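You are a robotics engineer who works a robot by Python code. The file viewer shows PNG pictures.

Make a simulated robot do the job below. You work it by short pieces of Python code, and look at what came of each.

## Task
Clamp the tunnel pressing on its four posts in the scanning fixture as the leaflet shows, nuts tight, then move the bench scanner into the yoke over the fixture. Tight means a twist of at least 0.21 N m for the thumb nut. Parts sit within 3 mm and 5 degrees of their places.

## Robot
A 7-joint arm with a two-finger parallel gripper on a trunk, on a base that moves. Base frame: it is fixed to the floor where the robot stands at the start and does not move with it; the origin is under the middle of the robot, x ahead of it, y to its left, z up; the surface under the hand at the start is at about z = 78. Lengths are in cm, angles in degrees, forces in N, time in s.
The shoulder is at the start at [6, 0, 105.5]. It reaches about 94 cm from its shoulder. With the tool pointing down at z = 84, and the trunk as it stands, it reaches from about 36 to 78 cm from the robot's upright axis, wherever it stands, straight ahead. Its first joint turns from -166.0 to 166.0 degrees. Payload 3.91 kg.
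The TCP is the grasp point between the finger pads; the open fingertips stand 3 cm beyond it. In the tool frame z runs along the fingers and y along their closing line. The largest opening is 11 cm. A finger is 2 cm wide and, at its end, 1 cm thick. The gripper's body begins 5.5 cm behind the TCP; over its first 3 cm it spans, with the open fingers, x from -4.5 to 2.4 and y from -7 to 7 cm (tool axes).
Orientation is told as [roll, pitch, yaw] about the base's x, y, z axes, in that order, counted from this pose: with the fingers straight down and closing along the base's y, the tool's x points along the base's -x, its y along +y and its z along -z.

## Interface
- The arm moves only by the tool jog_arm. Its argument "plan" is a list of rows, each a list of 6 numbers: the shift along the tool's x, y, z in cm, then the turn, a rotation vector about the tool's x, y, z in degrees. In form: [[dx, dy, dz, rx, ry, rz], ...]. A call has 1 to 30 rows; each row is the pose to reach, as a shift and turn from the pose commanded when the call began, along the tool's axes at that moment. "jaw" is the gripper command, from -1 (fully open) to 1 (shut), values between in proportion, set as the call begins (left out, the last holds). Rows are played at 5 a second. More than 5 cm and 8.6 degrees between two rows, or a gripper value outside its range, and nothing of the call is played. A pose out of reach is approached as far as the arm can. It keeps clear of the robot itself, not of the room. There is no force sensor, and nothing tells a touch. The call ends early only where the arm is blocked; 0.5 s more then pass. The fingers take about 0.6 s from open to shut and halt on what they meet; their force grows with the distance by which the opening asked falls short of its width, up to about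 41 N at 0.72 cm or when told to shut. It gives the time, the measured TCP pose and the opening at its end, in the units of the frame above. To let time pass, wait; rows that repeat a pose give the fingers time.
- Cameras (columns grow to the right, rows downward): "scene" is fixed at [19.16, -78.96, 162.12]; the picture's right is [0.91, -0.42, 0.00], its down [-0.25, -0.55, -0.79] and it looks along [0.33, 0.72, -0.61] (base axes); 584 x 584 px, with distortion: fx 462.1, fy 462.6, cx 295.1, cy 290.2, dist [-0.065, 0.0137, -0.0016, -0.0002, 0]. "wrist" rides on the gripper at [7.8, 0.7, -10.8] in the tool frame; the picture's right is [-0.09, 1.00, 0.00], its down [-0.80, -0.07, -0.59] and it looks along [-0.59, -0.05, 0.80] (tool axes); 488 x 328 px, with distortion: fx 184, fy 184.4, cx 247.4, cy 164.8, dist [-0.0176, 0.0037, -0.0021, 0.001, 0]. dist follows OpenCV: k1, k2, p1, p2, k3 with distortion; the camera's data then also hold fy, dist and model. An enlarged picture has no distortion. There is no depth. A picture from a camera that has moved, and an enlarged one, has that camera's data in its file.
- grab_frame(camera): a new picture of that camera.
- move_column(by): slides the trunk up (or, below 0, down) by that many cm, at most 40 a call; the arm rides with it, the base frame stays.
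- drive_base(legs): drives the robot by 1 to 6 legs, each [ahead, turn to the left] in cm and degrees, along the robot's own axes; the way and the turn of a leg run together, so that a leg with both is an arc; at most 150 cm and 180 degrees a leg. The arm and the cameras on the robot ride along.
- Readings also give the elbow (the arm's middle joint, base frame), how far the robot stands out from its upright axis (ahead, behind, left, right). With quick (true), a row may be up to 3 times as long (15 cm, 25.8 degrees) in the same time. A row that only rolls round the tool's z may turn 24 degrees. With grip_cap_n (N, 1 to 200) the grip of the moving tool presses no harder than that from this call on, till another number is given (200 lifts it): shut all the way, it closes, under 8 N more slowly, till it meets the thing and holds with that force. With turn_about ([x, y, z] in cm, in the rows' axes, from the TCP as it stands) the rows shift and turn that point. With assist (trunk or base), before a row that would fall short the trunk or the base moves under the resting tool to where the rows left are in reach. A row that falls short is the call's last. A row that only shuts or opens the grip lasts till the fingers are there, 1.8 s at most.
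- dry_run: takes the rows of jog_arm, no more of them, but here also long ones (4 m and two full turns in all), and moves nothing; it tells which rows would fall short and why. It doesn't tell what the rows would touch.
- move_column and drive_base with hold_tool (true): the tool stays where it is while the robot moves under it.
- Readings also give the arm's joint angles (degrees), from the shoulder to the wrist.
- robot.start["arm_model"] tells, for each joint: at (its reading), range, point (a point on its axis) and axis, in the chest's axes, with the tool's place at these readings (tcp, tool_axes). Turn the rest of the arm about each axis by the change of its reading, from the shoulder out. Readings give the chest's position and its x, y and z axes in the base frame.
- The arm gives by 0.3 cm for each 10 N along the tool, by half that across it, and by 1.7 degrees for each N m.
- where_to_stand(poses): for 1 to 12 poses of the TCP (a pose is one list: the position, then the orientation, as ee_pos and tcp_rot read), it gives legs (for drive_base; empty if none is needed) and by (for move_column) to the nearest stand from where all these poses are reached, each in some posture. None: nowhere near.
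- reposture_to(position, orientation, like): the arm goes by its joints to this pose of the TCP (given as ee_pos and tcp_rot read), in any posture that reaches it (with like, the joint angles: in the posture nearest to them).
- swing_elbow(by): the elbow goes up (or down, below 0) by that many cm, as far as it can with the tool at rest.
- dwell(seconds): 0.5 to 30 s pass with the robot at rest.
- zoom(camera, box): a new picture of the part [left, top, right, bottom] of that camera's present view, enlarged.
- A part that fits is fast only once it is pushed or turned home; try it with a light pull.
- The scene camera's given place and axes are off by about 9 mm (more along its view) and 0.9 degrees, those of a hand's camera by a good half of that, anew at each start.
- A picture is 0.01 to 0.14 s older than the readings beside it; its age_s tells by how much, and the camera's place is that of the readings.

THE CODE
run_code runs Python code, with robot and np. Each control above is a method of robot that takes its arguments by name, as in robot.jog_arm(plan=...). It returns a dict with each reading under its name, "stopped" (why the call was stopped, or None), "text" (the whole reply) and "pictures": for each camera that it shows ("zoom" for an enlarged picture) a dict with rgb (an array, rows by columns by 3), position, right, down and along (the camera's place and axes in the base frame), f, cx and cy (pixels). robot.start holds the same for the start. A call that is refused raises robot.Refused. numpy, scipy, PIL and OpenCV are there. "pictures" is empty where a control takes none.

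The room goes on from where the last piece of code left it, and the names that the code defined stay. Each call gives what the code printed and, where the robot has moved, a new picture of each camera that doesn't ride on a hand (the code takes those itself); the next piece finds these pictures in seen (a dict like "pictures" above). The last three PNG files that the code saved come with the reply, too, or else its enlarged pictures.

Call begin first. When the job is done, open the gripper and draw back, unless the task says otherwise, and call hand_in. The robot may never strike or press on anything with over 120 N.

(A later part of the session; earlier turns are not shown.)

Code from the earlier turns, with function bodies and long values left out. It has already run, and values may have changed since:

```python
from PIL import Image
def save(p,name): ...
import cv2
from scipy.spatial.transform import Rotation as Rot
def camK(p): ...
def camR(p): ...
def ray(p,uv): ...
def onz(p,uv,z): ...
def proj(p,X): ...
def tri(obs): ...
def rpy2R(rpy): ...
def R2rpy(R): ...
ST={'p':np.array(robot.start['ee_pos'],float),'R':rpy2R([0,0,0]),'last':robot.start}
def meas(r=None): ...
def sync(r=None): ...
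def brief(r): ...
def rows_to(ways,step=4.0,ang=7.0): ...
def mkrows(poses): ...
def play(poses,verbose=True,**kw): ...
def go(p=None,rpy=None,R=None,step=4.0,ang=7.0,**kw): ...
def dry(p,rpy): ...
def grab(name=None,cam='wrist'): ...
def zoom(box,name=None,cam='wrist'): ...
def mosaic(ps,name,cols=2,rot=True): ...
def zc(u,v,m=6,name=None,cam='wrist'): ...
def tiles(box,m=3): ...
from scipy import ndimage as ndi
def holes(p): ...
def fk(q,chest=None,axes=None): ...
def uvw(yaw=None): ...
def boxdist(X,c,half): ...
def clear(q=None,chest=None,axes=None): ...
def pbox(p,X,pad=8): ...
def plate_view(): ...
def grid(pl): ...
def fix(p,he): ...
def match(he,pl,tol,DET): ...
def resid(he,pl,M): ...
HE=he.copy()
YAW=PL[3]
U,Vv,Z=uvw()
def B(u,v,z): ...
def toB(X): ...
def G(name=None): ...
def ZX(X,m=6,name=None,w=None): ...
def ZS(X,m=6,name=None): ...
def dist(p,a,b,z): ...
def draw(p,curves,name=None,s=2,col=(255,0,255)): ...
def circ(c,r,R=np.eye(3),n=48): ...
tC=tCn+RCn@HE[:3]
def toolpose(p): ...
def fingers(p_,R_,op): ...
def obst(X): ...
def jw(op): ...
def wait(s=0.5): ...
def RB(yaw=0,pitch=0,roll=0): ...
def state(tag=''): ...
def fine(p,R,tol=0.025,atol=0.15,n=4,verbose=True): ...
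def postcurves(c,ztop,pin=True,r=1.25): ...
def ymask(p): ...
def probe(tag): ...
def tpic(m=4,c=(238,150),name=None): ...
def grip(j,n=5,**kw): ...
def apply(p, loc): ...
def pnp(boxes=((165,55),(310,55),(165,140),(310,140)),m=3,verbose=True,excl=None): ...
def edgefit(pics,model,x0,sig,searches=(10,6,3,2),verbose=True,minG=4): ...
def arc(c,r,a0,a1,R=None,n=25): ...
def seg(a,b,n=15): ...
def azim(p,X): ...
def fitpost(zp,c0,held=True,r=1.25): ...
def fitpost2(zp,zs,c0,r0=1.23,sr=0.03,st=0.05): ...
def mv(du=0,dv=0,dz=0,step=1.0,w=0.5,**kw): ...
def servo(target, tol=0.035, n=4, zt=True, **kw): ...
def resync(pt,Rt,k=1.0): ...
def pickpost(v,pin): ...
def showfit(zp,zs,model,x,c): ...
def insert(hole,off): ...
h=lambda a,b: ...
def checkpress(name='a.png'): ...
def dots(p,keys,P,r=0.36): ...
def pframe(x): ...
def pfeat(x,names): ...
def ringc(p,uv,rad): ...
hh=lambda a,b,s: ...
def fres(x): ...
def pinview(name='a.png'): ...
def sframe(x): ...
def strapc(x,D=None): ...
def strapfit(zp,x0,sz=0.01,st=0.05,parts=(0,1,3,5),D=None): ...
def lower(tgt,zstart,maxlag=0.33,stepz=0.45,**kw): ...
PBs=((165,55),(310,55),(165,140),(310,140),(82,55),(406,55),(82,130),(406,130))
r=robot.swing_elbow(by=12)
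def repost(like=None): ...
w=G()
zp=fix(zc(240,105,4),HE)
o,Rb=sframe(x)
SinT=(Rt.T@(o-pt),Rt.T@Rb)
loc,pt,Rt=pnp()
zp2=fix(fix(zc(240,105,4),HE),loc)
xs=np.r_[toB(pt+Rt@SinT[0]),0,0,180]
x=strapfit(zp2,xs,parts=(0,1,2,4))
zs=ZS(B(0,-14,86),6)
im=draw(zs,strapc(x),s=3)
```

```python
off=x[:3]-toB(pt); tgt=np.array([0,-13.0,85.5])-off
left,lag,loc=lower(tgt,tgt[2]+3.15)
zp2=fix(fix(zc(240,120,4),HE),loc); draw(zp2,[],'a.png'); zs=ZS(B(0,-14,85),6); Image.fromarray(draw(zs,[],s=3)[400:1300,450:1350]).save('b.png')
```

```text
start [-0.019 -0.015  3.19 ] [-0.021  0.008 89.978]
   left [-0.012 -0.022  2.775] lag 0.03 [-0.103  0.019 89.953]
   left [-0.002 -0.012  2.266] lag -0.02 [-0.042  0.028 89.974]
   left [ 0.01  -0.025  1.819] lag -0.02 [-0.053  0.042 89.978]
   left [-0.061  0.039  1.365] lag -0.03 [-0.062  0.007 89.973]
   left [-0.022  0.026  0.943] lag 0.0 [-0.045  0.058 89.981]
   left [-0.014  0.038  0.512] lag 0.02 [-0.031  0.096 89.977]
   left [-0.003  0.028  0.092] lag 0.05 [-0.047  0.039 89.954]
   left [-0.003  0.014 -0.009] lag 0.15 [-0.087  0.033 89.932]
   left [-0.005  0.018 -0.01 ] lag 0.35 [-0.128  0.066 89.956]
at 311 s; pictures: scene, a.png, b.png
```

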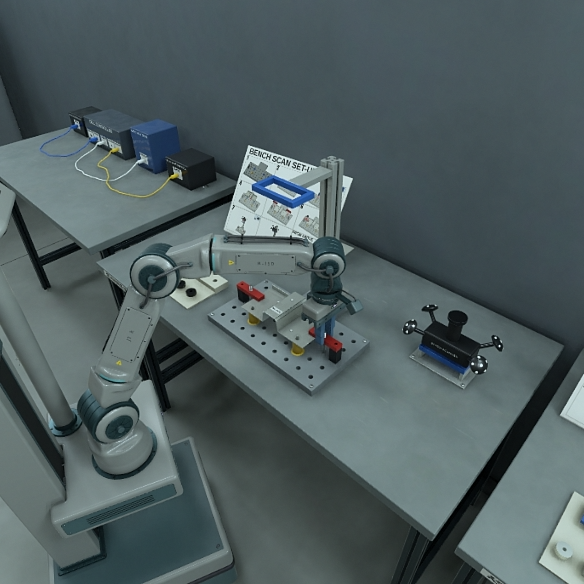

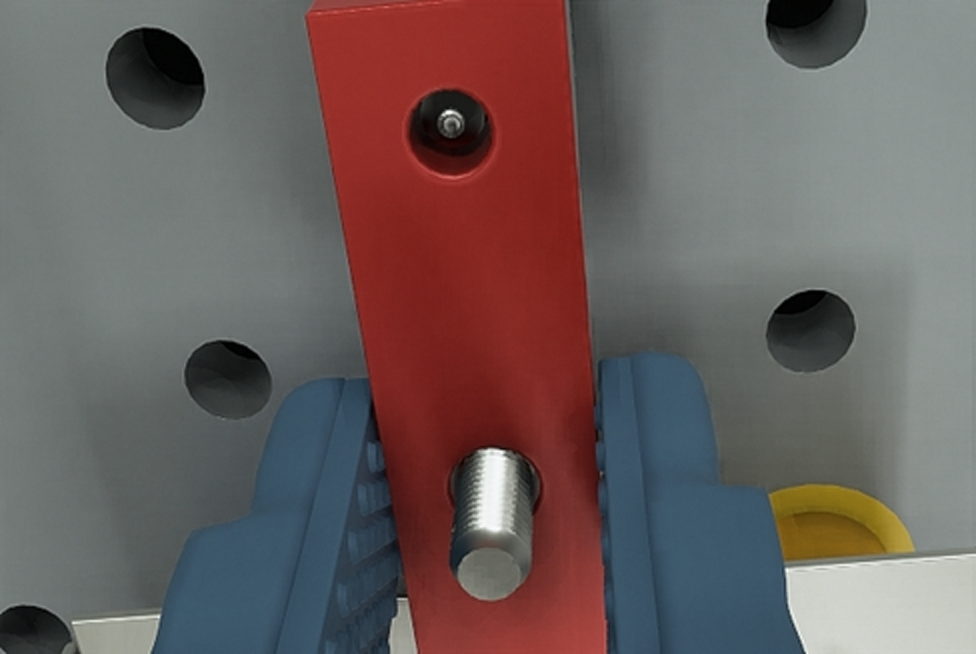

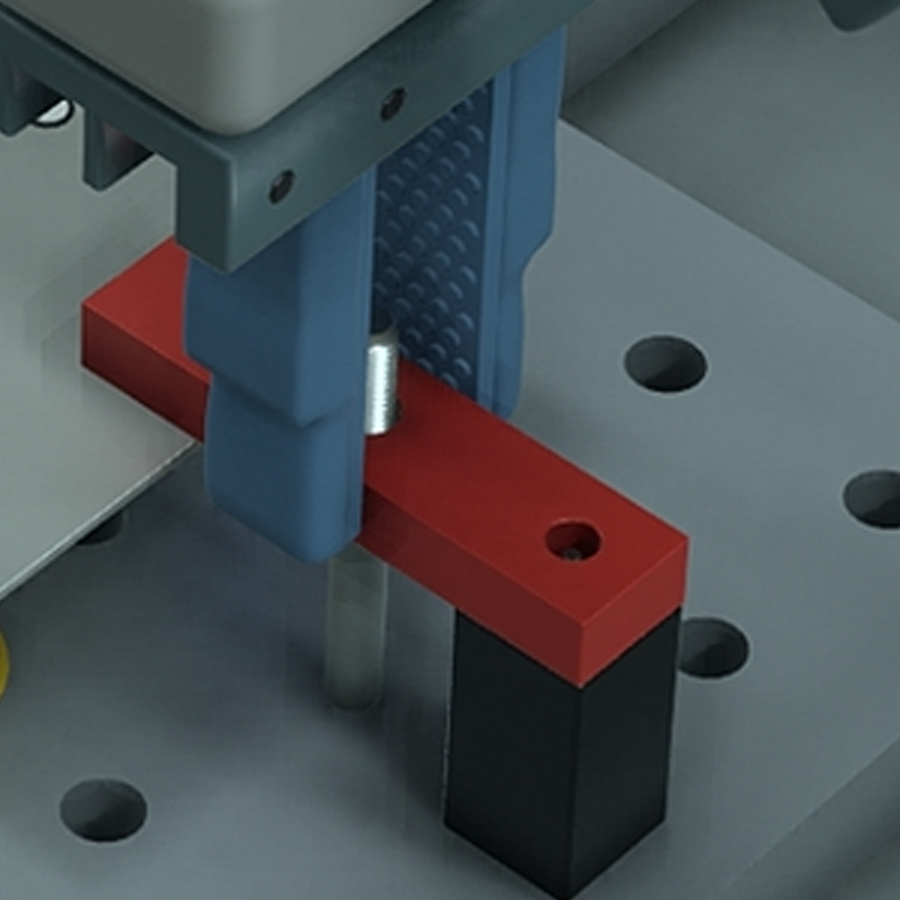

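```python
mv(dz=lag-0.08,w=0); grip(jw(3.6),5); mv(dz=3.3,step=1,w=0); state()
go(B(-12,-15,91),step=3,verbose=False); state()
go(B(-12,20,92),R=RB(90),verbose=False); state()
go(B(-8,30.5,97),R=RB(90),jaw=jw(4.6),verbose=False); repost()
go(B(-7.985,30.6,85),step=3,verbose=False); wait(); state()
def nutc(x,r=1.5,rh=0.44,az=None):
    o=B(*x[:3]); return [circ(o,rh,n=20),arc(o,r,az+180-75,az+180+75,n=30)]
w=G(); zp=ZX(B(-7.985,30.565,80),6,w=w); pt,Rt=toolpose(zp); az=azim(zp,B(-7.985,30.565,80))
x=edgefit([zp],lambda x,k:nutc(x,x[3],x[4],az),[-7.985,30.565,80.19,1.5,0.44],[0.3,0.3,0.01,0.05,0.05]); print(x[:3]-toB(pt))
zz=dict(zp); zz['rgb']=(255*(zp['rgb']/255.)**0.6).astype(np.uint8); draw(zz,nutc(x,x[3],x[4],az),'a.png');
```

```text
B [  0.187 -13.041  90.79 ] rot [ 0.    0.   89.87] open 3.58 lag [ 0.05 -0.02  0.07] clr 2.6
 B [-11.888 -14.978  90.98 ] rot [-0.1   0.   89.87] open 3.58 lag [ 0.11  0.02 -0.02] clr 9.1
 B [-11.925  20.044  91.96 ] rot [-0.1   0.   89.97] open 3.58 lag [ 0.08  0.04 -0.04] clr 12.5
t=320.4 pos=[34.2, 28.28, 96.95] rot=[0.0, 0.0, 111.7] open=4.56 q=[-51.6, 2.3, -6.7, 83.8, 0.2, 94.0, -66.8] stop=None [9.9, 3.49, 111.09] [-0.06, -0.02, 73.47]
 B [-8.014 30.639 85.09 ] rot [ 0.    0.   89.97] open 4.56 lag [-0.03  0.04  0.09] clr 21.7
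fit [-8.134 30.533 80.19   1.514  0.44 ] n 51 med 0.14
[-0.075 -0.219 -4.988]
at 322 s; pictures: scene, a.png
```

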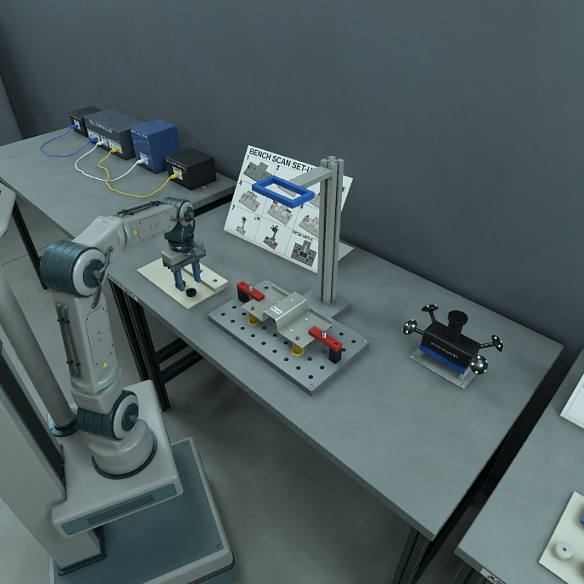

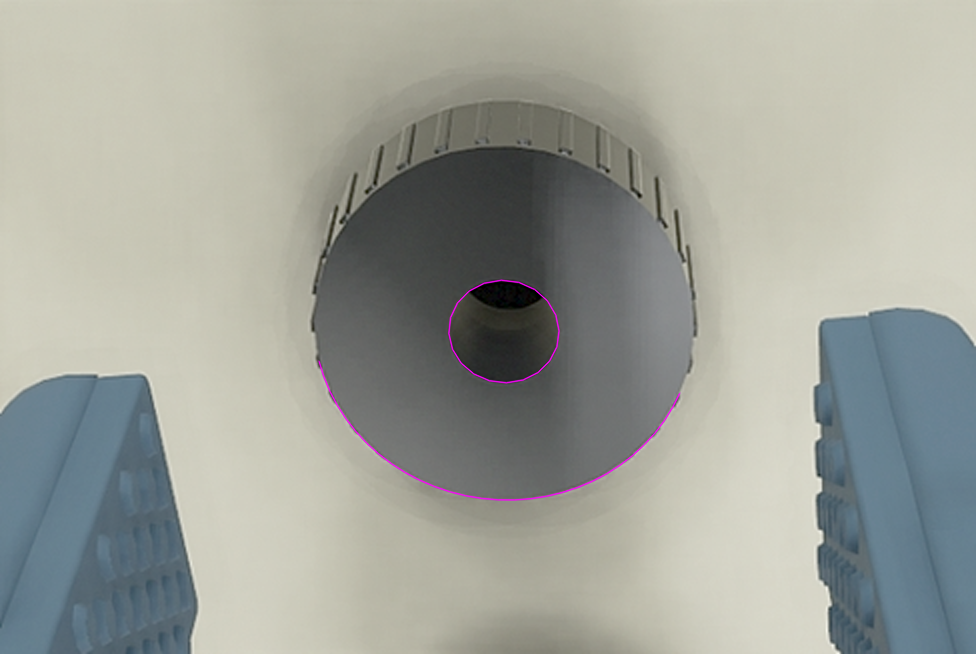

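```python
def gam(p,g=0.6):
    q=dict(p); q['rgb']=(255*(p['rgb']/255.)**g).astype(np.uint8); return q
def nutfit(c0,loc=None,held=False,sz=0.005,name='a.png',show=True):
    w=G(); zp=ZX(B(*c0),6,w=w)
    if loc is not None: zp=fix(zp,loc)
    pt,Rt=toolpose(zp); az=azim(zp,B(*c0))
    mod=lambda x,k:[circ(B(*x[:3]),0.44,n=24),arc(B(*x[:3]),1.5,az+180-45,az+180+45,n=20),arc(B(*x[:3]),1.5,az-45,az+45,n=20)]
    x=edgefit([gam(zp)],mod,c0,[0.3,0.3,sz],verbose=show)
    if show: draw(gam(zp),mod(x,0),name)
    inT=Rt.T@(B(*x)-pt)
    if show: print('nut in tool',inT)
    return x,inT,pt,Rt
mv(dv=-0.12,dz=-3.0,step=1); state()
x,inT,pt,Rt=nutfit([-8.05,30.5,80.19])
x,inT,pt,Rt=nutfit(x,sz=0.3)
```

```text
B [-8.007 30.55  82.04 ] rot [ 0.    0.   89.97] open 4.56 lag [-0.02  0.07  0.04] clr 22.6
fit [-8.257 30.472 80.19 ] n 65 med 0.05
nut in tool [0.223 0.018 1.826]
fit [-8.262 30.465 80.213] n 65 med 0.0
nut in tool [0.23  0.023 1.802]
at 324 s; pictures: scene, a.png
```

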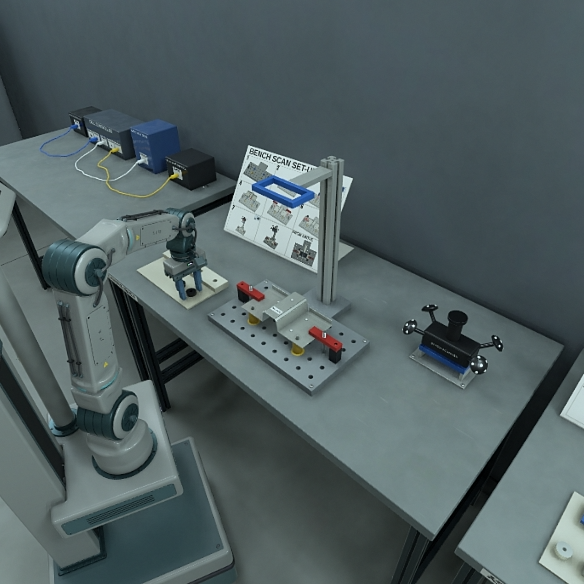

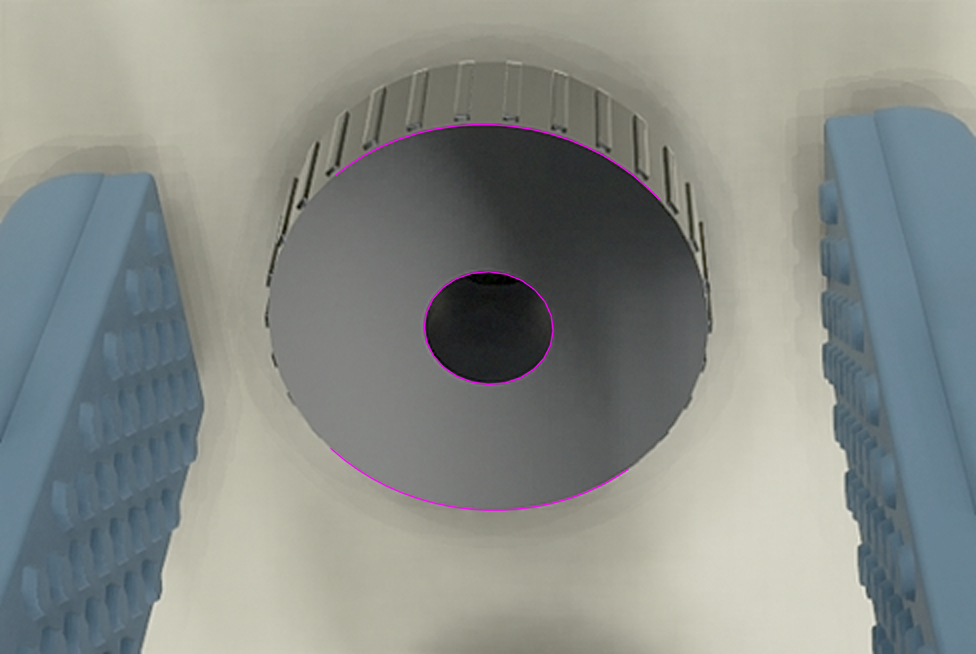

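```python
mv(dv=-0.12,dz=0.1); x,inT,pt,Rt=nutfit(x,sz=0.05)
grip(1,6,grip_cap_n=20); wait(); state()
x,inT,pt,Rt=nutfit(x,sz=0.05)
mv(dz=3,step=1); state()
x,inT,pt,Rt=nutfit(toB(meas()[0]+meas()[1]@inT),sz=0.1)
zs=ZS(B(*x),6); Image.fromarray(draw(gam(zs),[circ(B(*x),1.5)],s=5)[1100:1800,1100:1800]).save('b.png')
```

```text
fit [-8.089 30.415 80.085] n 65 med 0.22
nut in tool [0.086 0.019 1.924]
 B [-8.105 30.492 82.03 ] rot [ 0.    0.   89.97] open 2.91 lag [-0.12  0.13 -0.07] clr 22.5
fit [-8.108 30.431 80.124] n 65 med 0.09
nut in tool [0.102 0.058 1.899]
 B [-8.006 30.335 85.06 ] rot [ 0.    0.   89.97] open 2.91 lag [-0.02 -0.03 -0.04] clr 21.6
fit [-8.165 30.256 83.152] n 65 med 0.01
nut in tool [0.113 0.061 1.875]
at 329 s; pictures: scene, a.png, b.png
```

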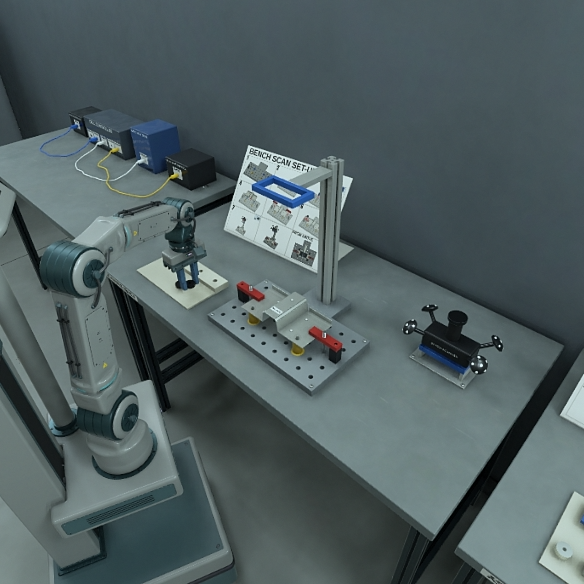

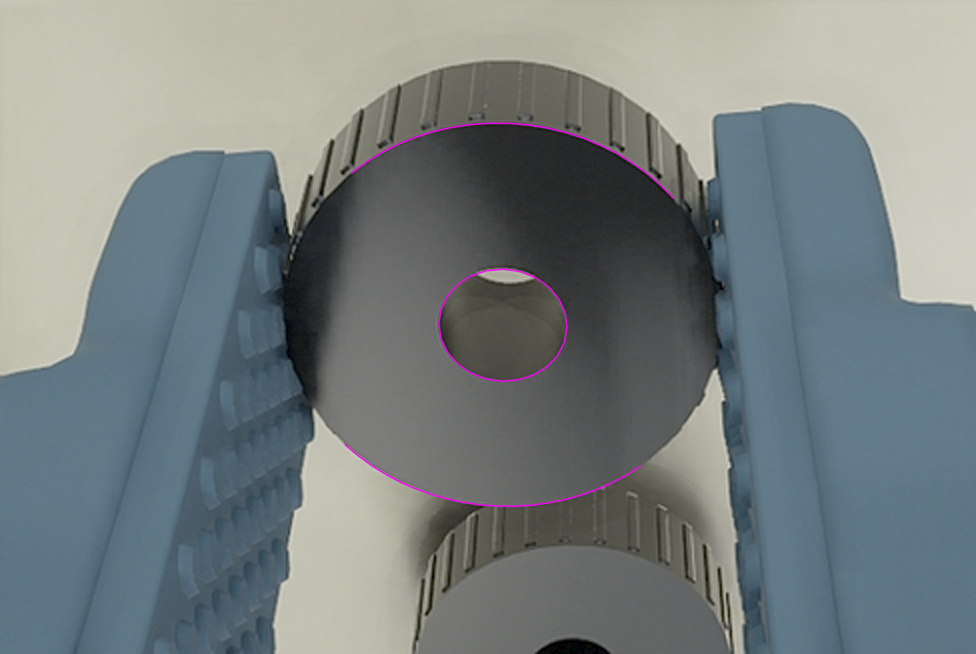

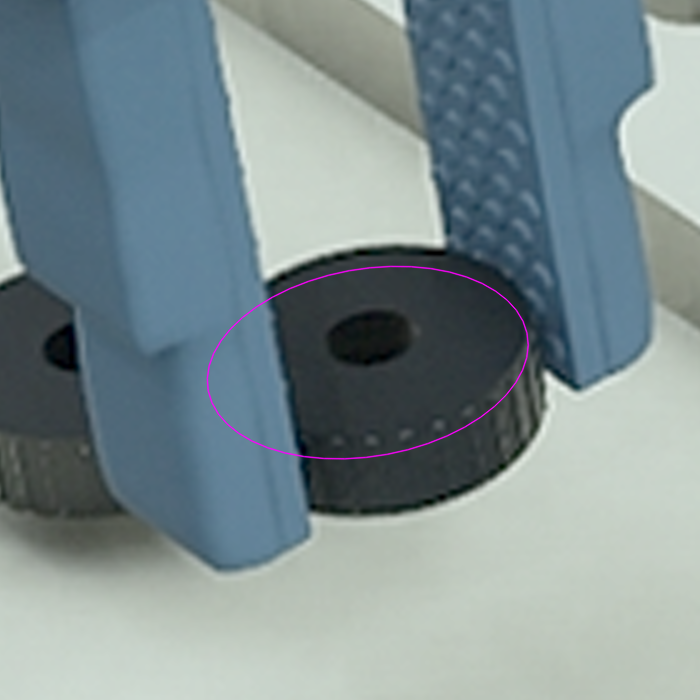

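```python
NT=np.array([0.107,0.06,1.885])
go(B(-7,28,92),step=3,verbose=False); go(B(-1,16,92),R=RB(0),step=2,ang=8,verbose=False); state()
go(B(0.1,12.95,91),step=1,verbose=False); wait(); state(); print(ST['last']['joint angles'])
def nutB(pt,Rt): return toB(pt+Rt@NT)
def nutservo(c,ztop,n=4,tol=0.03):
    for i in range(n+1):
        loc,pt,Rt=pnp(boxes=PBs,verbose=False); e=np.r_[c,ztop]-nutB(pt,Rt); print('  nut',nutB(pt,Rt),R2rpy(Rt)-[0,0,YAW])
        if (np.linalg.norm(e[:2])<tol and abs(e[2])<0.1) or i==n: break
        mv(*e)
    return loc,pt,Rt
loc,pt,Rt=nutservo([0,13.0],87.18+1.5+0.25)
x,inT,pt,Rt=nutfit(nutB(pt,Rt),loc=loc,sz=0.1)
zs=ZS(B(0,13,87),6); Image.fromarray(draw(gam(zs),[circ(B(*x),1.5),circ(B(0,13,87.18),0.3),circ(B(0,13,85.5),0.4)],s=5)[1000:1900,1000:1900]).save('b.png')
```

```text
B [-0.949 15.928 91.83 ] rot [-0.1   0.2  -0.03] open 2.91 lag [ 0.05 -0.07 -0.17] clr 6.3
 B [ 0.255 12.897 90.99 ] rot [0.   0.2  0.17] open 2.91 lag [ 0.15 -0.05 -0.01] clr 4.5
[-34.6, 9.3, -17.7, 85.5, 2.7, 85.7, -4.9]
  nut [ 0.038 12.958 89.176] [-0.058 -0.002  0.108]
  nut [ 0.058 13.057 88.829] [-0.065  0.5    0.124]
  nut [-0.006 12.995 88.904] [-0.068  0.496  0.116]
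fit [ 0.007 12.995 88.881] n 65 med 0.02
nut in tool [0.095 0.06  1.908]
at 337 s; pictures: scene, a.png, b.png
```

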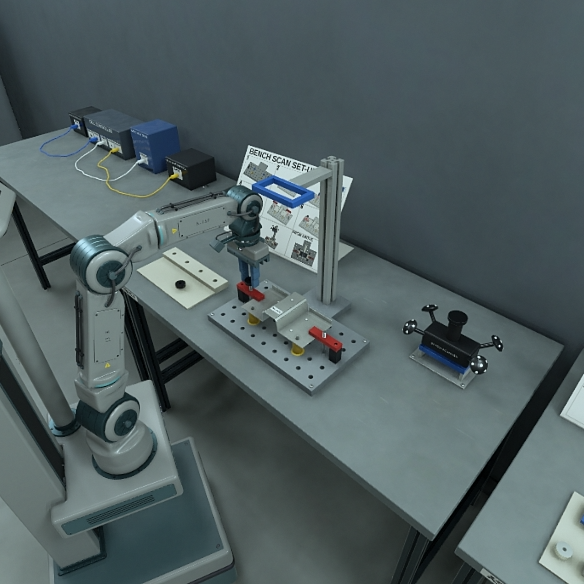

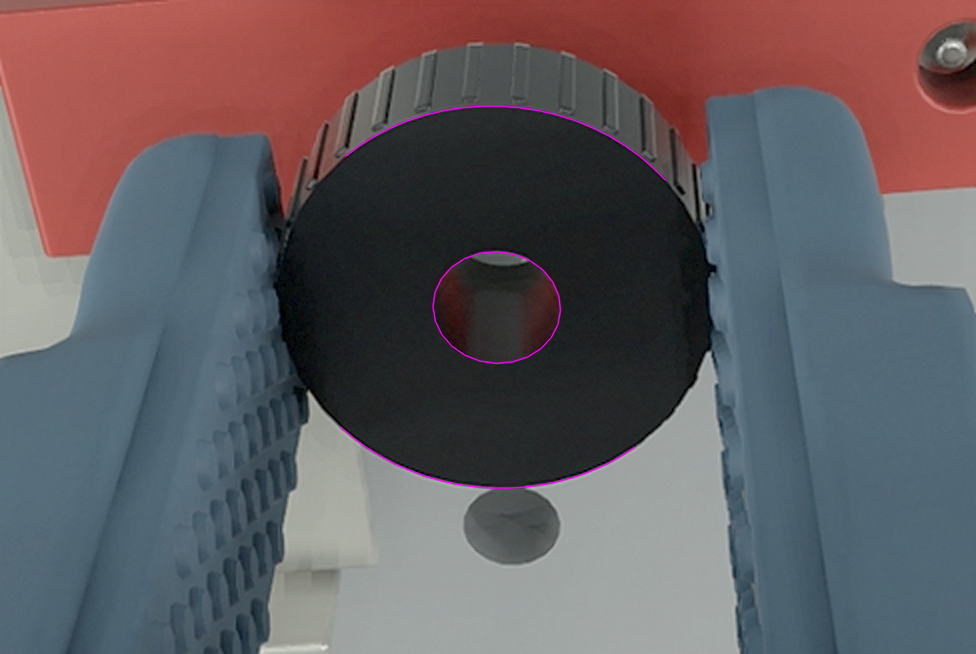

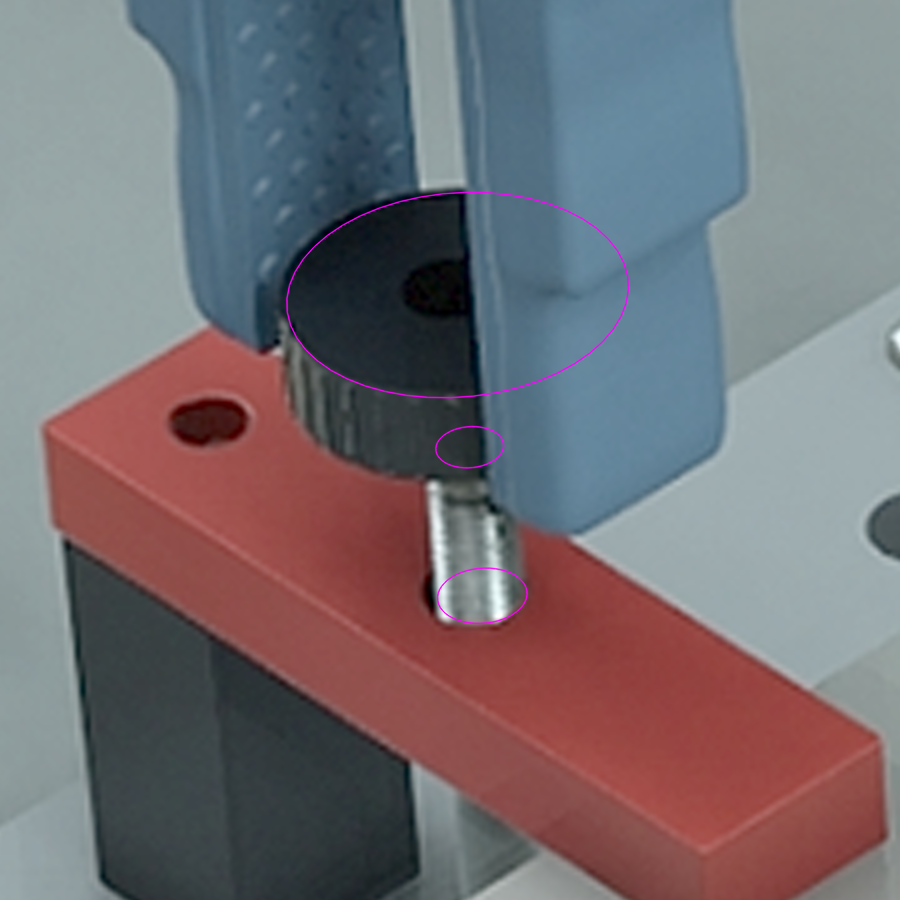

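```python
def trim(droll,dpitch):
    # small correction of the real pose, then re-label the commanded pose as before
    Rk=ST['R']; go(R=Rot.from_euler('xy',[droll,dpitch],degrees=True).as_matrix()@Rk,verbose=False); ST['R']=Rk; wait()
trim(0.05,-0.28)
loc,pt,Rt=nutservo([0,13.0],88.85)
LAG0=toB(pt)[2]-toB(ST['p'])[2]; print(LAG0)
def nstate(tag=''):
    loc,pt,Rt=pnp(boxes=PBs,verbose=False); lag=toB(pt)[2]-toB(ST['p'])[2]-LAG0
    yl=np.degrees(Rot.from_matrix(Rt@ST['R'].T).as_rotvec()[2])
    print(tag,'nut',nutB(pt,Rt),'rpy',R2rpy(Rt)-[0,0,YAW],'zlag %.2f yawlag %.2f'%(lag,yl),'open',ST['last']['opening'],'q3,q7',ST['last']['joint angles'][2],ST['last']['joint angles'][6],'clr',min(clear().values()))
    return loc,pt,Rt,lag,yl
for i in range(9):
    mv(dz=-0.17); loc,pt,Rt,lag,yl=nstate()
    if lag>0.17: break
x,inT,pt,Rt=nutfit(nutB(pt,Rt),loc=loc,sz=0.1)
zs=ZS(B(0,13,87),6); Image.fromarray(draw(gam(zs),[],s=5)[1000:1900,1000:1900]).save('b.png')
```

```text
nut [-0.006 13.001 88.902] [-0.073  0.49   0.123]
-0.06873082525410723
 nut [-0.023 13.012 88.789] rpy [-0.094  0.309  0.124] zlag 0.06 yawlag 0.12 open 2.91 q3,q7 -17.6 -4.8 clr 4.8
 nut [-0.019 13.023 88.613] rpy [-0.084  0.233  0.128] zlag 0.05 yawlag 0.13 open 2.91 q3,q7 -17.6 -4.8 clr 4.9
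 nut [-0.004 13.028 88.484] rpy [-0.067  0.253  0.127] zlag 0.09 yawlag 0.13 open 2.91 q3,q7 -17.5 -4.7 clr 5.0
 nut [ 0.005 13.037 88.295] rpy [-0.071  0.208  0.123] zlag 0.07 yawlag 0.12 open 2.91 q3,q7 -17.5 -4.7 clr 5.2
 nut [-0.049 12.995 88.114] rpy [-0.055  0.205  0.124] zlag 0.06 yawlag 0.12 open 2.91 q3,q7 -17.5 -4.8 clr 5.2
 nut [-0.04  12.999 87.988] rpy [-0.068  0.208  0.118] zlag 0.11 yawlag 0.12 open 2.91 q3,q7 -17.5 -4.8 clr 5.3
 nut [-0.026 13.012 87.797] rpy [-0.064  0.22   0.121] zlag 0.09 yawlag 0.12 open 2.91 q3,q7 -17.5 -4.8 clr 5.4
 nut [-0.016 13.019 87.668] rpy [-0.064  0.195  0.123] zlag 0.13 yawlag 0.12 open 2.91 q3,q7 -17.5 -4.7 clr 5.5
 nut [ 0.01  13.01  87.515] rpy [-0.054  0.123  0.131] zlag 0.14 yawlag 0.13 open 2.91 q3,q7 -17.4 -4.8 clr 5.6
fit [ 0.032 13.007 87.471] n 65 med 0.22
nut in tool [0.085 0.057 1.929]
at 347 s; pictures: scene, a.png, b.png
```

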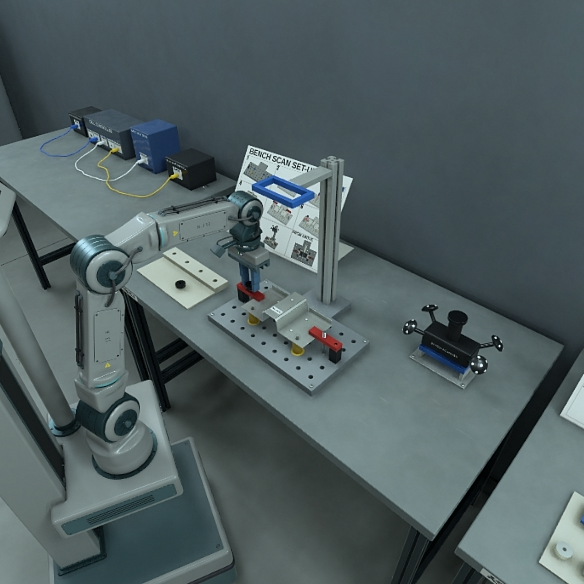

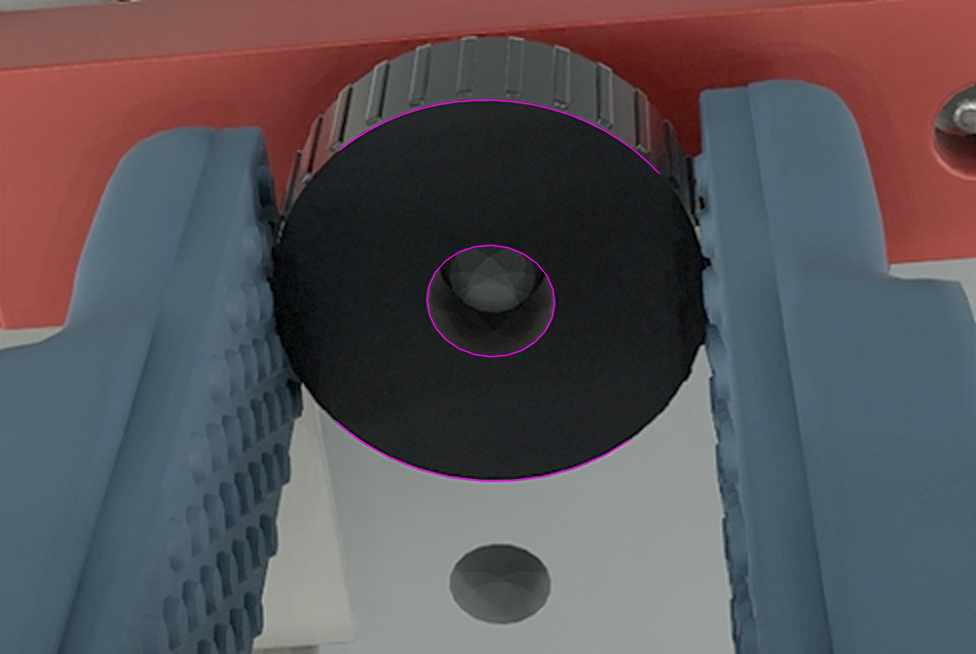

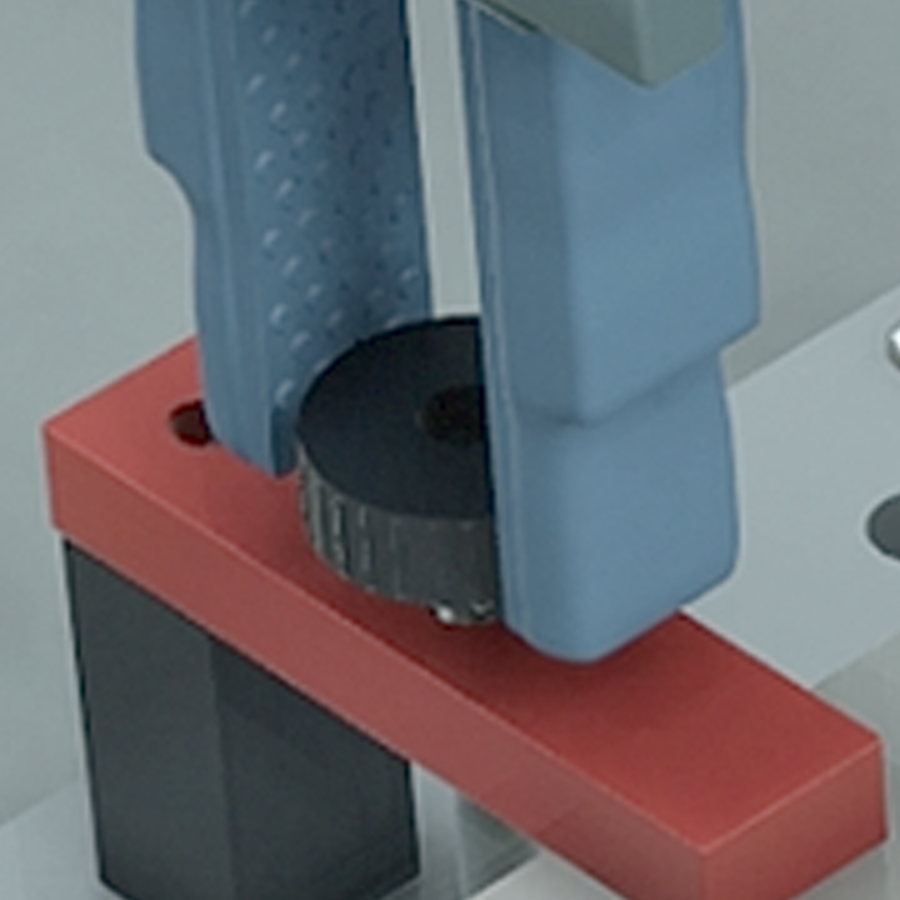

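```python
LAG0+=0.08
for i in range(5):
    mv(dz=-0.12); loc,pt,Rt,lag,yl=nstate()
    if lag>0.17: break
```

```text
nut [ 0.011 13.01  87.515] rpy [-0.053  0.133  0.129] zlag 0.18 yawlag 0.13 open 2.91 q3,q7 -17.4 -4.8 clr 5.6
at 348 s; pictures: scene, 1162_zoom.png, 1163_zoom.png, 1164_zoom.png
```

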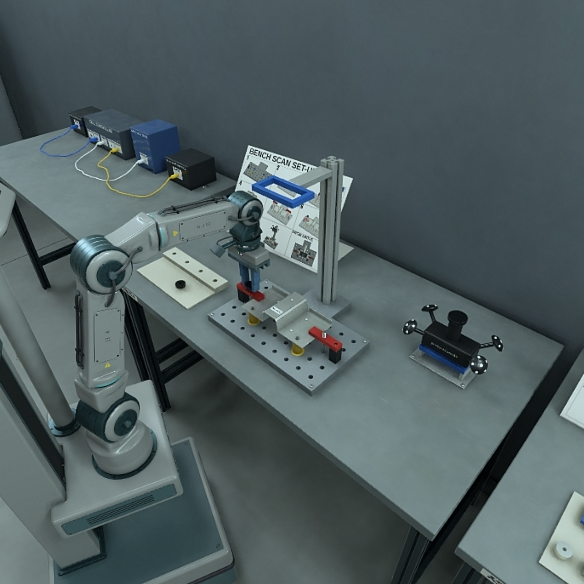

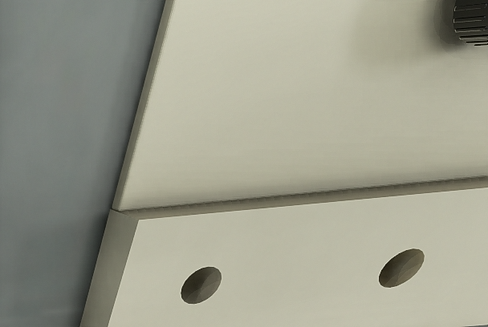

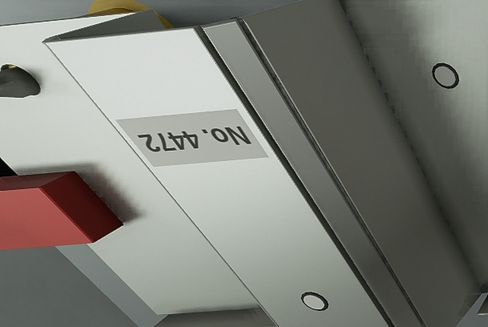

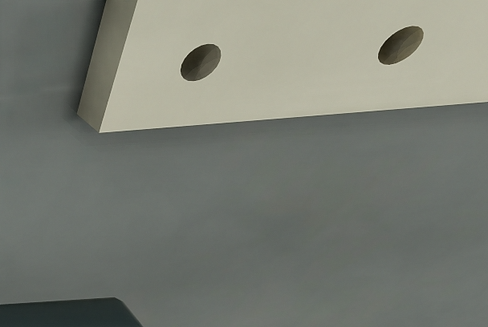

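```python
CY=0.0
def turn(d,dz=0,ang=12):
    global CY
    CY+=d; go(ST['p']+Z*dz,R=RB(CY),ang=ang,verbose=False); wait()
for i in range(5):
    turn(-30); loc,pt,Rt,lag,yl=nstate(f'{CY}')
    if abs(yl)>0.9: break
x,inT,pt,Rt=nutfit(nutB(pt,Rt),loc=loc,sz=0.1)
```

```text
-30.0 nut [-0.003 12.993 87.491] rpy [  0.145  -0.231 -29.994] zlag 0.16 yawlag 0.01 open 2.91 q3,q7 -24.4 24.3 clr 5.6
-60.0 nut [ 0.004 12.986 87.479] rpy [  0.182  -0.184 -59.927] zlag 0.15 yawlag 0.07 open 2.91 q3,q7 -26.4 54.0 clr 5.8
-90.0 nut [ 0.013 12.983 87.461] rpy [  0.36    0.062 -89.959] zlag 0.13 yawlag 0.04 open 2.91 q3,q7 -28.6 83.5 clr 5.6
-120.0 nut [ 0.02  12.994 87.45 ] rpy [   0.291    0.034 -120.094] zlag 0.12 yawlag -0.09 open 2.91 q3,q7 -30.8 113.3 clr 5.7
-150.0 nut [-0.019 12.985 87.446] rpy [   0.339    0.477 -149.995] zlag 0.11 yawlag 0.00 open 2.91 q3,q7 -33.2 142.8 clr 5.7
fit [-0.034 12.975 87.42 ] n 64 med 0.18
nut in tool [0.09  0.061 1.911]
at 355 s; pictures: scene, a.png
```

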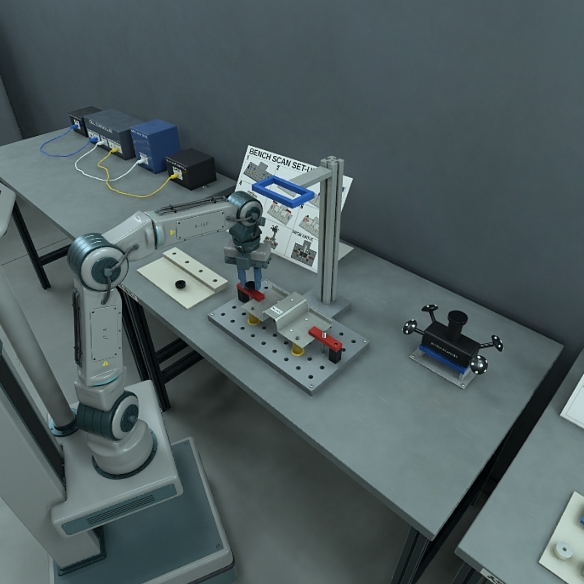

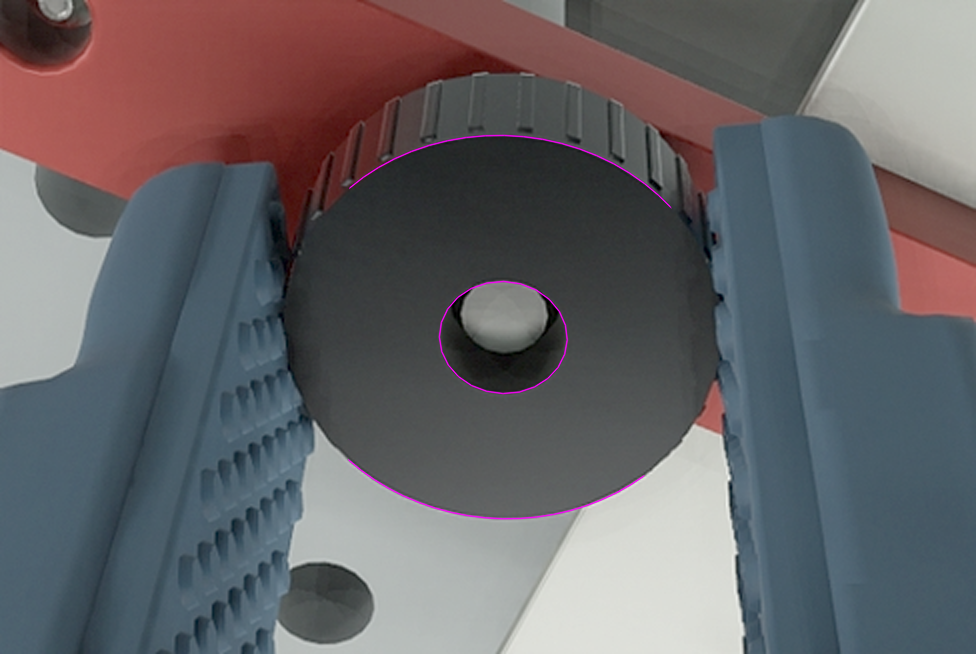

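```python
def ribs():
    return gam(fix(zc(240,128,6),HE))['rgb']
def regrip(lag,y0=90,cap=12):
    global CY
    mv(dz=max(lag,0),w=0); grip(jw(4.2),4)
    CY=y0; 
    cur=R2rpy(ST['R'])[2]-YAW; cur=(cur+180)%360-180
    play(rows_to([(ST['p'],RB(y)) for y in np.linspace(cur,y0,5)[1:]],ang=20),verbose=False); wait()
    grip(1,6,grip_cap_n=cap); wait()
def stroke(yend=-150,step=30,lim=0.3,dz=-0.011):
    while CY>yend+1e-6:
        turn(-step,dz*step/30); loc,pt,Rt,lag,yl=nstate(f'{CY}')
        if abs(yl)>lim or ST['last']['stopped']: return lag,yl,True
    return lag,yl,False
for k in range(2):
    regrip(lag); nstate('gripped'); lag,yl,hit=stroke(step=60)
    if hit: break
loc,pt,Rt=pnp(boxes=PBs,verbose=False); x,inT,pt,Rt=nutfit(nutB(pt,Rt),loc=loc,sz=0.1)
```

```text
gripped nut [-0.011 12.973 87.438] rpy [-0.193  0.118 89.992] zlag -0.01 yawlag -0.01 open 2.99 q3,q7 -10.1 -93.6 clr 5.6
30 nut [-0.016 12.987 87.423] rpy [-0.081  0.125 29.928] zlag 0.00 yawlag -0.07 open 2.99 q3,q7 -19.2 -34.8 clr 5.7
-30 nut [-0.026 13.012 87.394] rpy [ -0.08   -0.296 -30.003] zlag -0.01 yawlag -0.00 open 2.99 q3,q7 -23.0 24.7 clr 5.8
-90 nut [ 0.007 13.018 87.361] rpy [  0.435   0.054 -90.236] zlag -0.02 yawlag -0.24 open 2.99 q3,q7 -27.1 84.1 clr 5.8
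-150 nut [ 0.019 13.003 87.35 ] rpy [   0.422    0.502 -150.129] zlag -0.01 yawlag -0.13 open 2.99 q3,q7 -36.0 142.4 clr 5.8
gripped nut [-0.011 13.031 87.367] rpy [-0.138  0.014 89.93 ] zlag 0.01 yawlag -0.07 open 2.95 q3,q7 -14.1 -94.1 clr 5.5
30 nut [ 0.031 13.017 87.346] rpy [-0.047 -0.2   29.821] zlag 0.01 yawlag -0.18 open 2.95 q3,q7 -17.7 -34.5 clr 5.6
-30 nut [ 0.036 12.98  87.321] rpy [ -0.072  -0.327 -29.777] zlag 0.01 yawlag 0.22 open 2.95 q3,q7 -21.4 24.7 clr 5.7
-90 nut [ 0.013 12.953 87.296] rpy [  0.078   0.003 -90.108] zlag 0.01 yawlag -0.11 open 2.95 q3,q7 -30.1 83.4 clr 5.8
-150 nut [-0.029 12.973 87.297] rpy [   0.174    0.229 -150.063] zlag 0.03 yawlag -0.06 open 2.95 q3,q7 -34.9 142.4 clr 5.8
fit [-0.015 12.981 87.282] n 65 med 0.02
nut in tool [0.123 0.06  1.9  ]
at 386 s; pictures: scene, a.png
```

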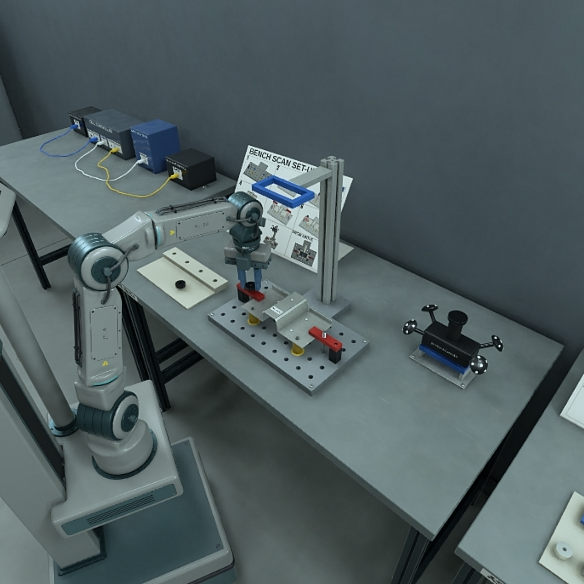

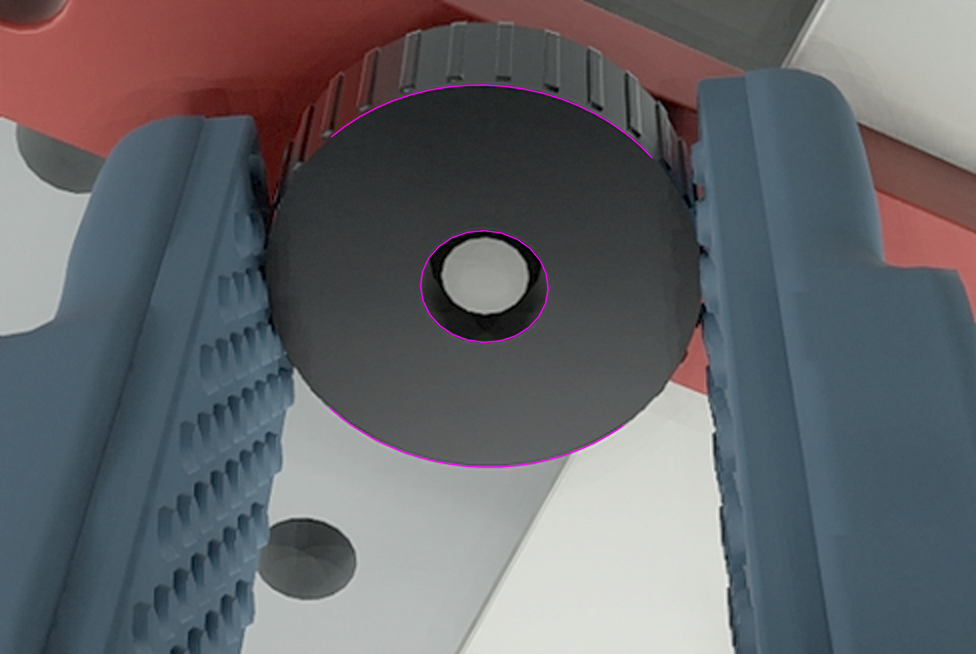

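```python
def ribphase(inT=None,N=28):
    zp=fix(zc(240,128,6),HE); pt,Rt=toolpose(zp); inT=NTc if inT is None else inT
    a=np.radians(np.linspace(-39,39,235))+np.arctan2(tC[1],tC[0]); prof=0
    g=zp['rgb'].astype(np.float32).mean(2)
    for dz in (0.25,0.4,0.55,0.7):
        P=pt+(inT+np.c_[1.52*np.cos(a),1.52*np.sin(a),np.full_like(a,dz)])@Rt.T; uv=proj(zp,P).astype(np.float32)
        prof=prof+cv2.remap(g,uv[None,:,0],uv[None,:,1],cv2.INTER_LINEAR)[0]
    d=np.abs(np.gradient(prof)); d=d-ndi.uniform_filter1d(d,39)
    c=(d*np.hanning(len(a))*np.exp(1j*N*a)).sum()
    return np.degrees(np.angle(c))/N,abs(c)
NTc=inT.copy()
print([ (N,np.round(ribphase(N=N),2)) for N in (24,26,28,30,32)])
def turn(d,dz=0,ang=12):
    global CY
    ways=[(ST['p']+Z*dz,RB(CY+d*0.9)),(ST['p']+Z*dz,RB(CY+d*0.975)),(ST['p']+Z*dz,RB(CY+d))] if abs(d)>8 else [(ST['p']+Z*dz,RB(CY+d))]
    CY+=d; play(rows_to(ways,ang=ang),verbose=False); wait()
def stroke(yend=-150,step=30,lim=0.4,dz=-0.011):
    global NTc
    loc,pt,Rt=pnp(boxes=PBs,verbose=False); x,NTc,pt,Rt=nutfit(nutB(pt,Rt),loc=loc,sz=0.1,show=False); ph0=ribphase()[0]; print('in tool',NTc,'top',x)
    while CY>yend+1e-6:
        turn(-step,dz*step/30); ph=(ribphase()[0]-ph0+6.43)%12.857-6.43
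        loc,pt,Rt,lag,yl=nstate(f'{CY} slip {ph:.1f}')
        if abs(yl)>lim or abs(ph)>1.5 or ST['last']['stopped']: return lag,yl,True
    return lag,yl,False
for k in range(2):
    regrip(lag); lag,yl,hit=stroke(step=30)
    if hit: break
loc,pt,Rt=pnp(boxes=PBs,verbose=False); x,inT,pt,Rt=nutfit(nutB(pt,Rt),loc=loc,sz=0.1)
```

```text
[(24, array([-3.22, 38.24])), (26, array([ -3.19, 145.69])), (28, array([ -2.13, 276.91])), (30, array([ -1.29, 294.09])), (32, array([ -0.37, 211.78]))]
in tool [0.113 0.056 1.903] top [-0.006 13.007 87.257]
60 slip 0.1 nut [-0.016 13.014 87.271] rpy [-0.201 -0.047 60.04 ] zlag -0.01 yawlag 0.04 open 2.96 q3,q7 -15.0 -64.4 clr 5.7
30 slip 0.4 nut [ 0.016 13.019 87.26 ] rpy [-0.09  -0.034 30.05 ] zlag -0.01 yawlag 0.05 open 2.96 q3,q7 -16.8 -34.6 clr 5.7
0 slip 0.4 nut [ 0.027 13.003 87.258] rpy [-0.069 -0.126 -0.188] zlag -0.01 yawlag -0.19 open 2.96 q3,q7 -18.7 -4.6 clr 5.8
-30 slip 0.7 nut [ 0.017 12.982 87.229] rpy [ -0.019  -0.23  -30.24 ] zlag -0.02 yawlag -0.24 open 2.96 q3,q7 -20.7 25.2 clr 5.8
-60 slip 0.6 nut [ 0.006 12.979 87.217] rpy [  0.4    -0.191 -60.2  ] zlag -0.03 yawlag -0.20 open 2.96 q3,q7 -26.9 54.1 clr 5.8
-90 slip -0.5 nut [ 0.013 12.975 87.206] rpy [  0.317  -0.141 -90.253] zlag -0.02 yawlag -0.25 open 2.96 q3,q7 -29.1 83.8 clr 5.9
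-120 slip -0.5 nut [ 0.007 12.984 87.196] rpy [   0.321   -0.073 -120.189] zlag -0.02 yawlag -0.19 open 2.96 q3,q7 -31.4 113.3 clr 5.9
-150 slip -0.2 nut [-0.018 12.982 87.195] rpy [   0.34     0.214 -150.249] zlag -0.01 yawlag -0.25 open 2.96 q3,q7 -33.9 142.9 clr 5.9
in tool [0.109 0.06  1.883] top [-0.01  13.007 87.196]
60 slip 0.0 nut [-0.003 13.016 87.166] rpy [-0.137 -0.164 60.009] zlag -0.03 yawlag 0.01 open 2.94 q3,q7 -13.0 -64.1 clr 5.7
30 slip 0.4 nut [ 0.009 13.014 87.178] rpy [-0.172 -0.203 29.882] zlag -0.01 yawlag -0.12 open 2.94 q3,q7 -14.8 -34.1 clr 5.7
0 slip 0.2 nut [ 0.018 13.003 87.177] rpy [-0.097 -0.334  0.122] zlag 0.00 yawlag 0.12 open 2.94 q3,q7 -22.1 -5.4 clr 5.8
-30 slip 0.4 nut [ 0.006 12.989 87.153] rpy [  0.03   -0.289 -29.973] zlag -0.01 yawlag 0.03 open 2.94 q3,q7 -24.1 24.4 clr 5.9
-60 slip 0.3 nut [ 0.01  12.985 87.14 ] rpy [  0.334  -0.227 -59.951] zlag -0.01 yawlag 0.05 open 2.94 q3,q7 -26.2 54.0 clr 5.9
-90 slip -0.9 nut [ 0.019 12.98  87.13 ] rpy [  0.217  -0.214 -89.896] zlag -0.01 yawlag 0.10 open 2.94 q3,q7 -28.3 83.6 clr 5.9
-120 slip -1.3 nut [ 0.007 12.981 87.127] rpy [   0.453    0.215 -119.833] zlag -0.01 yawlag 0.17 open 2.94 q3,q7 -30.5 113.0 clr 5.9
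-150 slip -1.0 nut [-0.019 12.977 87.148] rpy [   0.109    0.546 -150.197] zlag 0.03 yawlag -0.20 open 2.94 q3,q7 -33.0 142.8 clr 5.8
fit [-0.016 12.98  87.112] n 64 med 0.04
nut in tool [0.111 0.059 1.921]
at 430 s; pictures: scene, a.png
```

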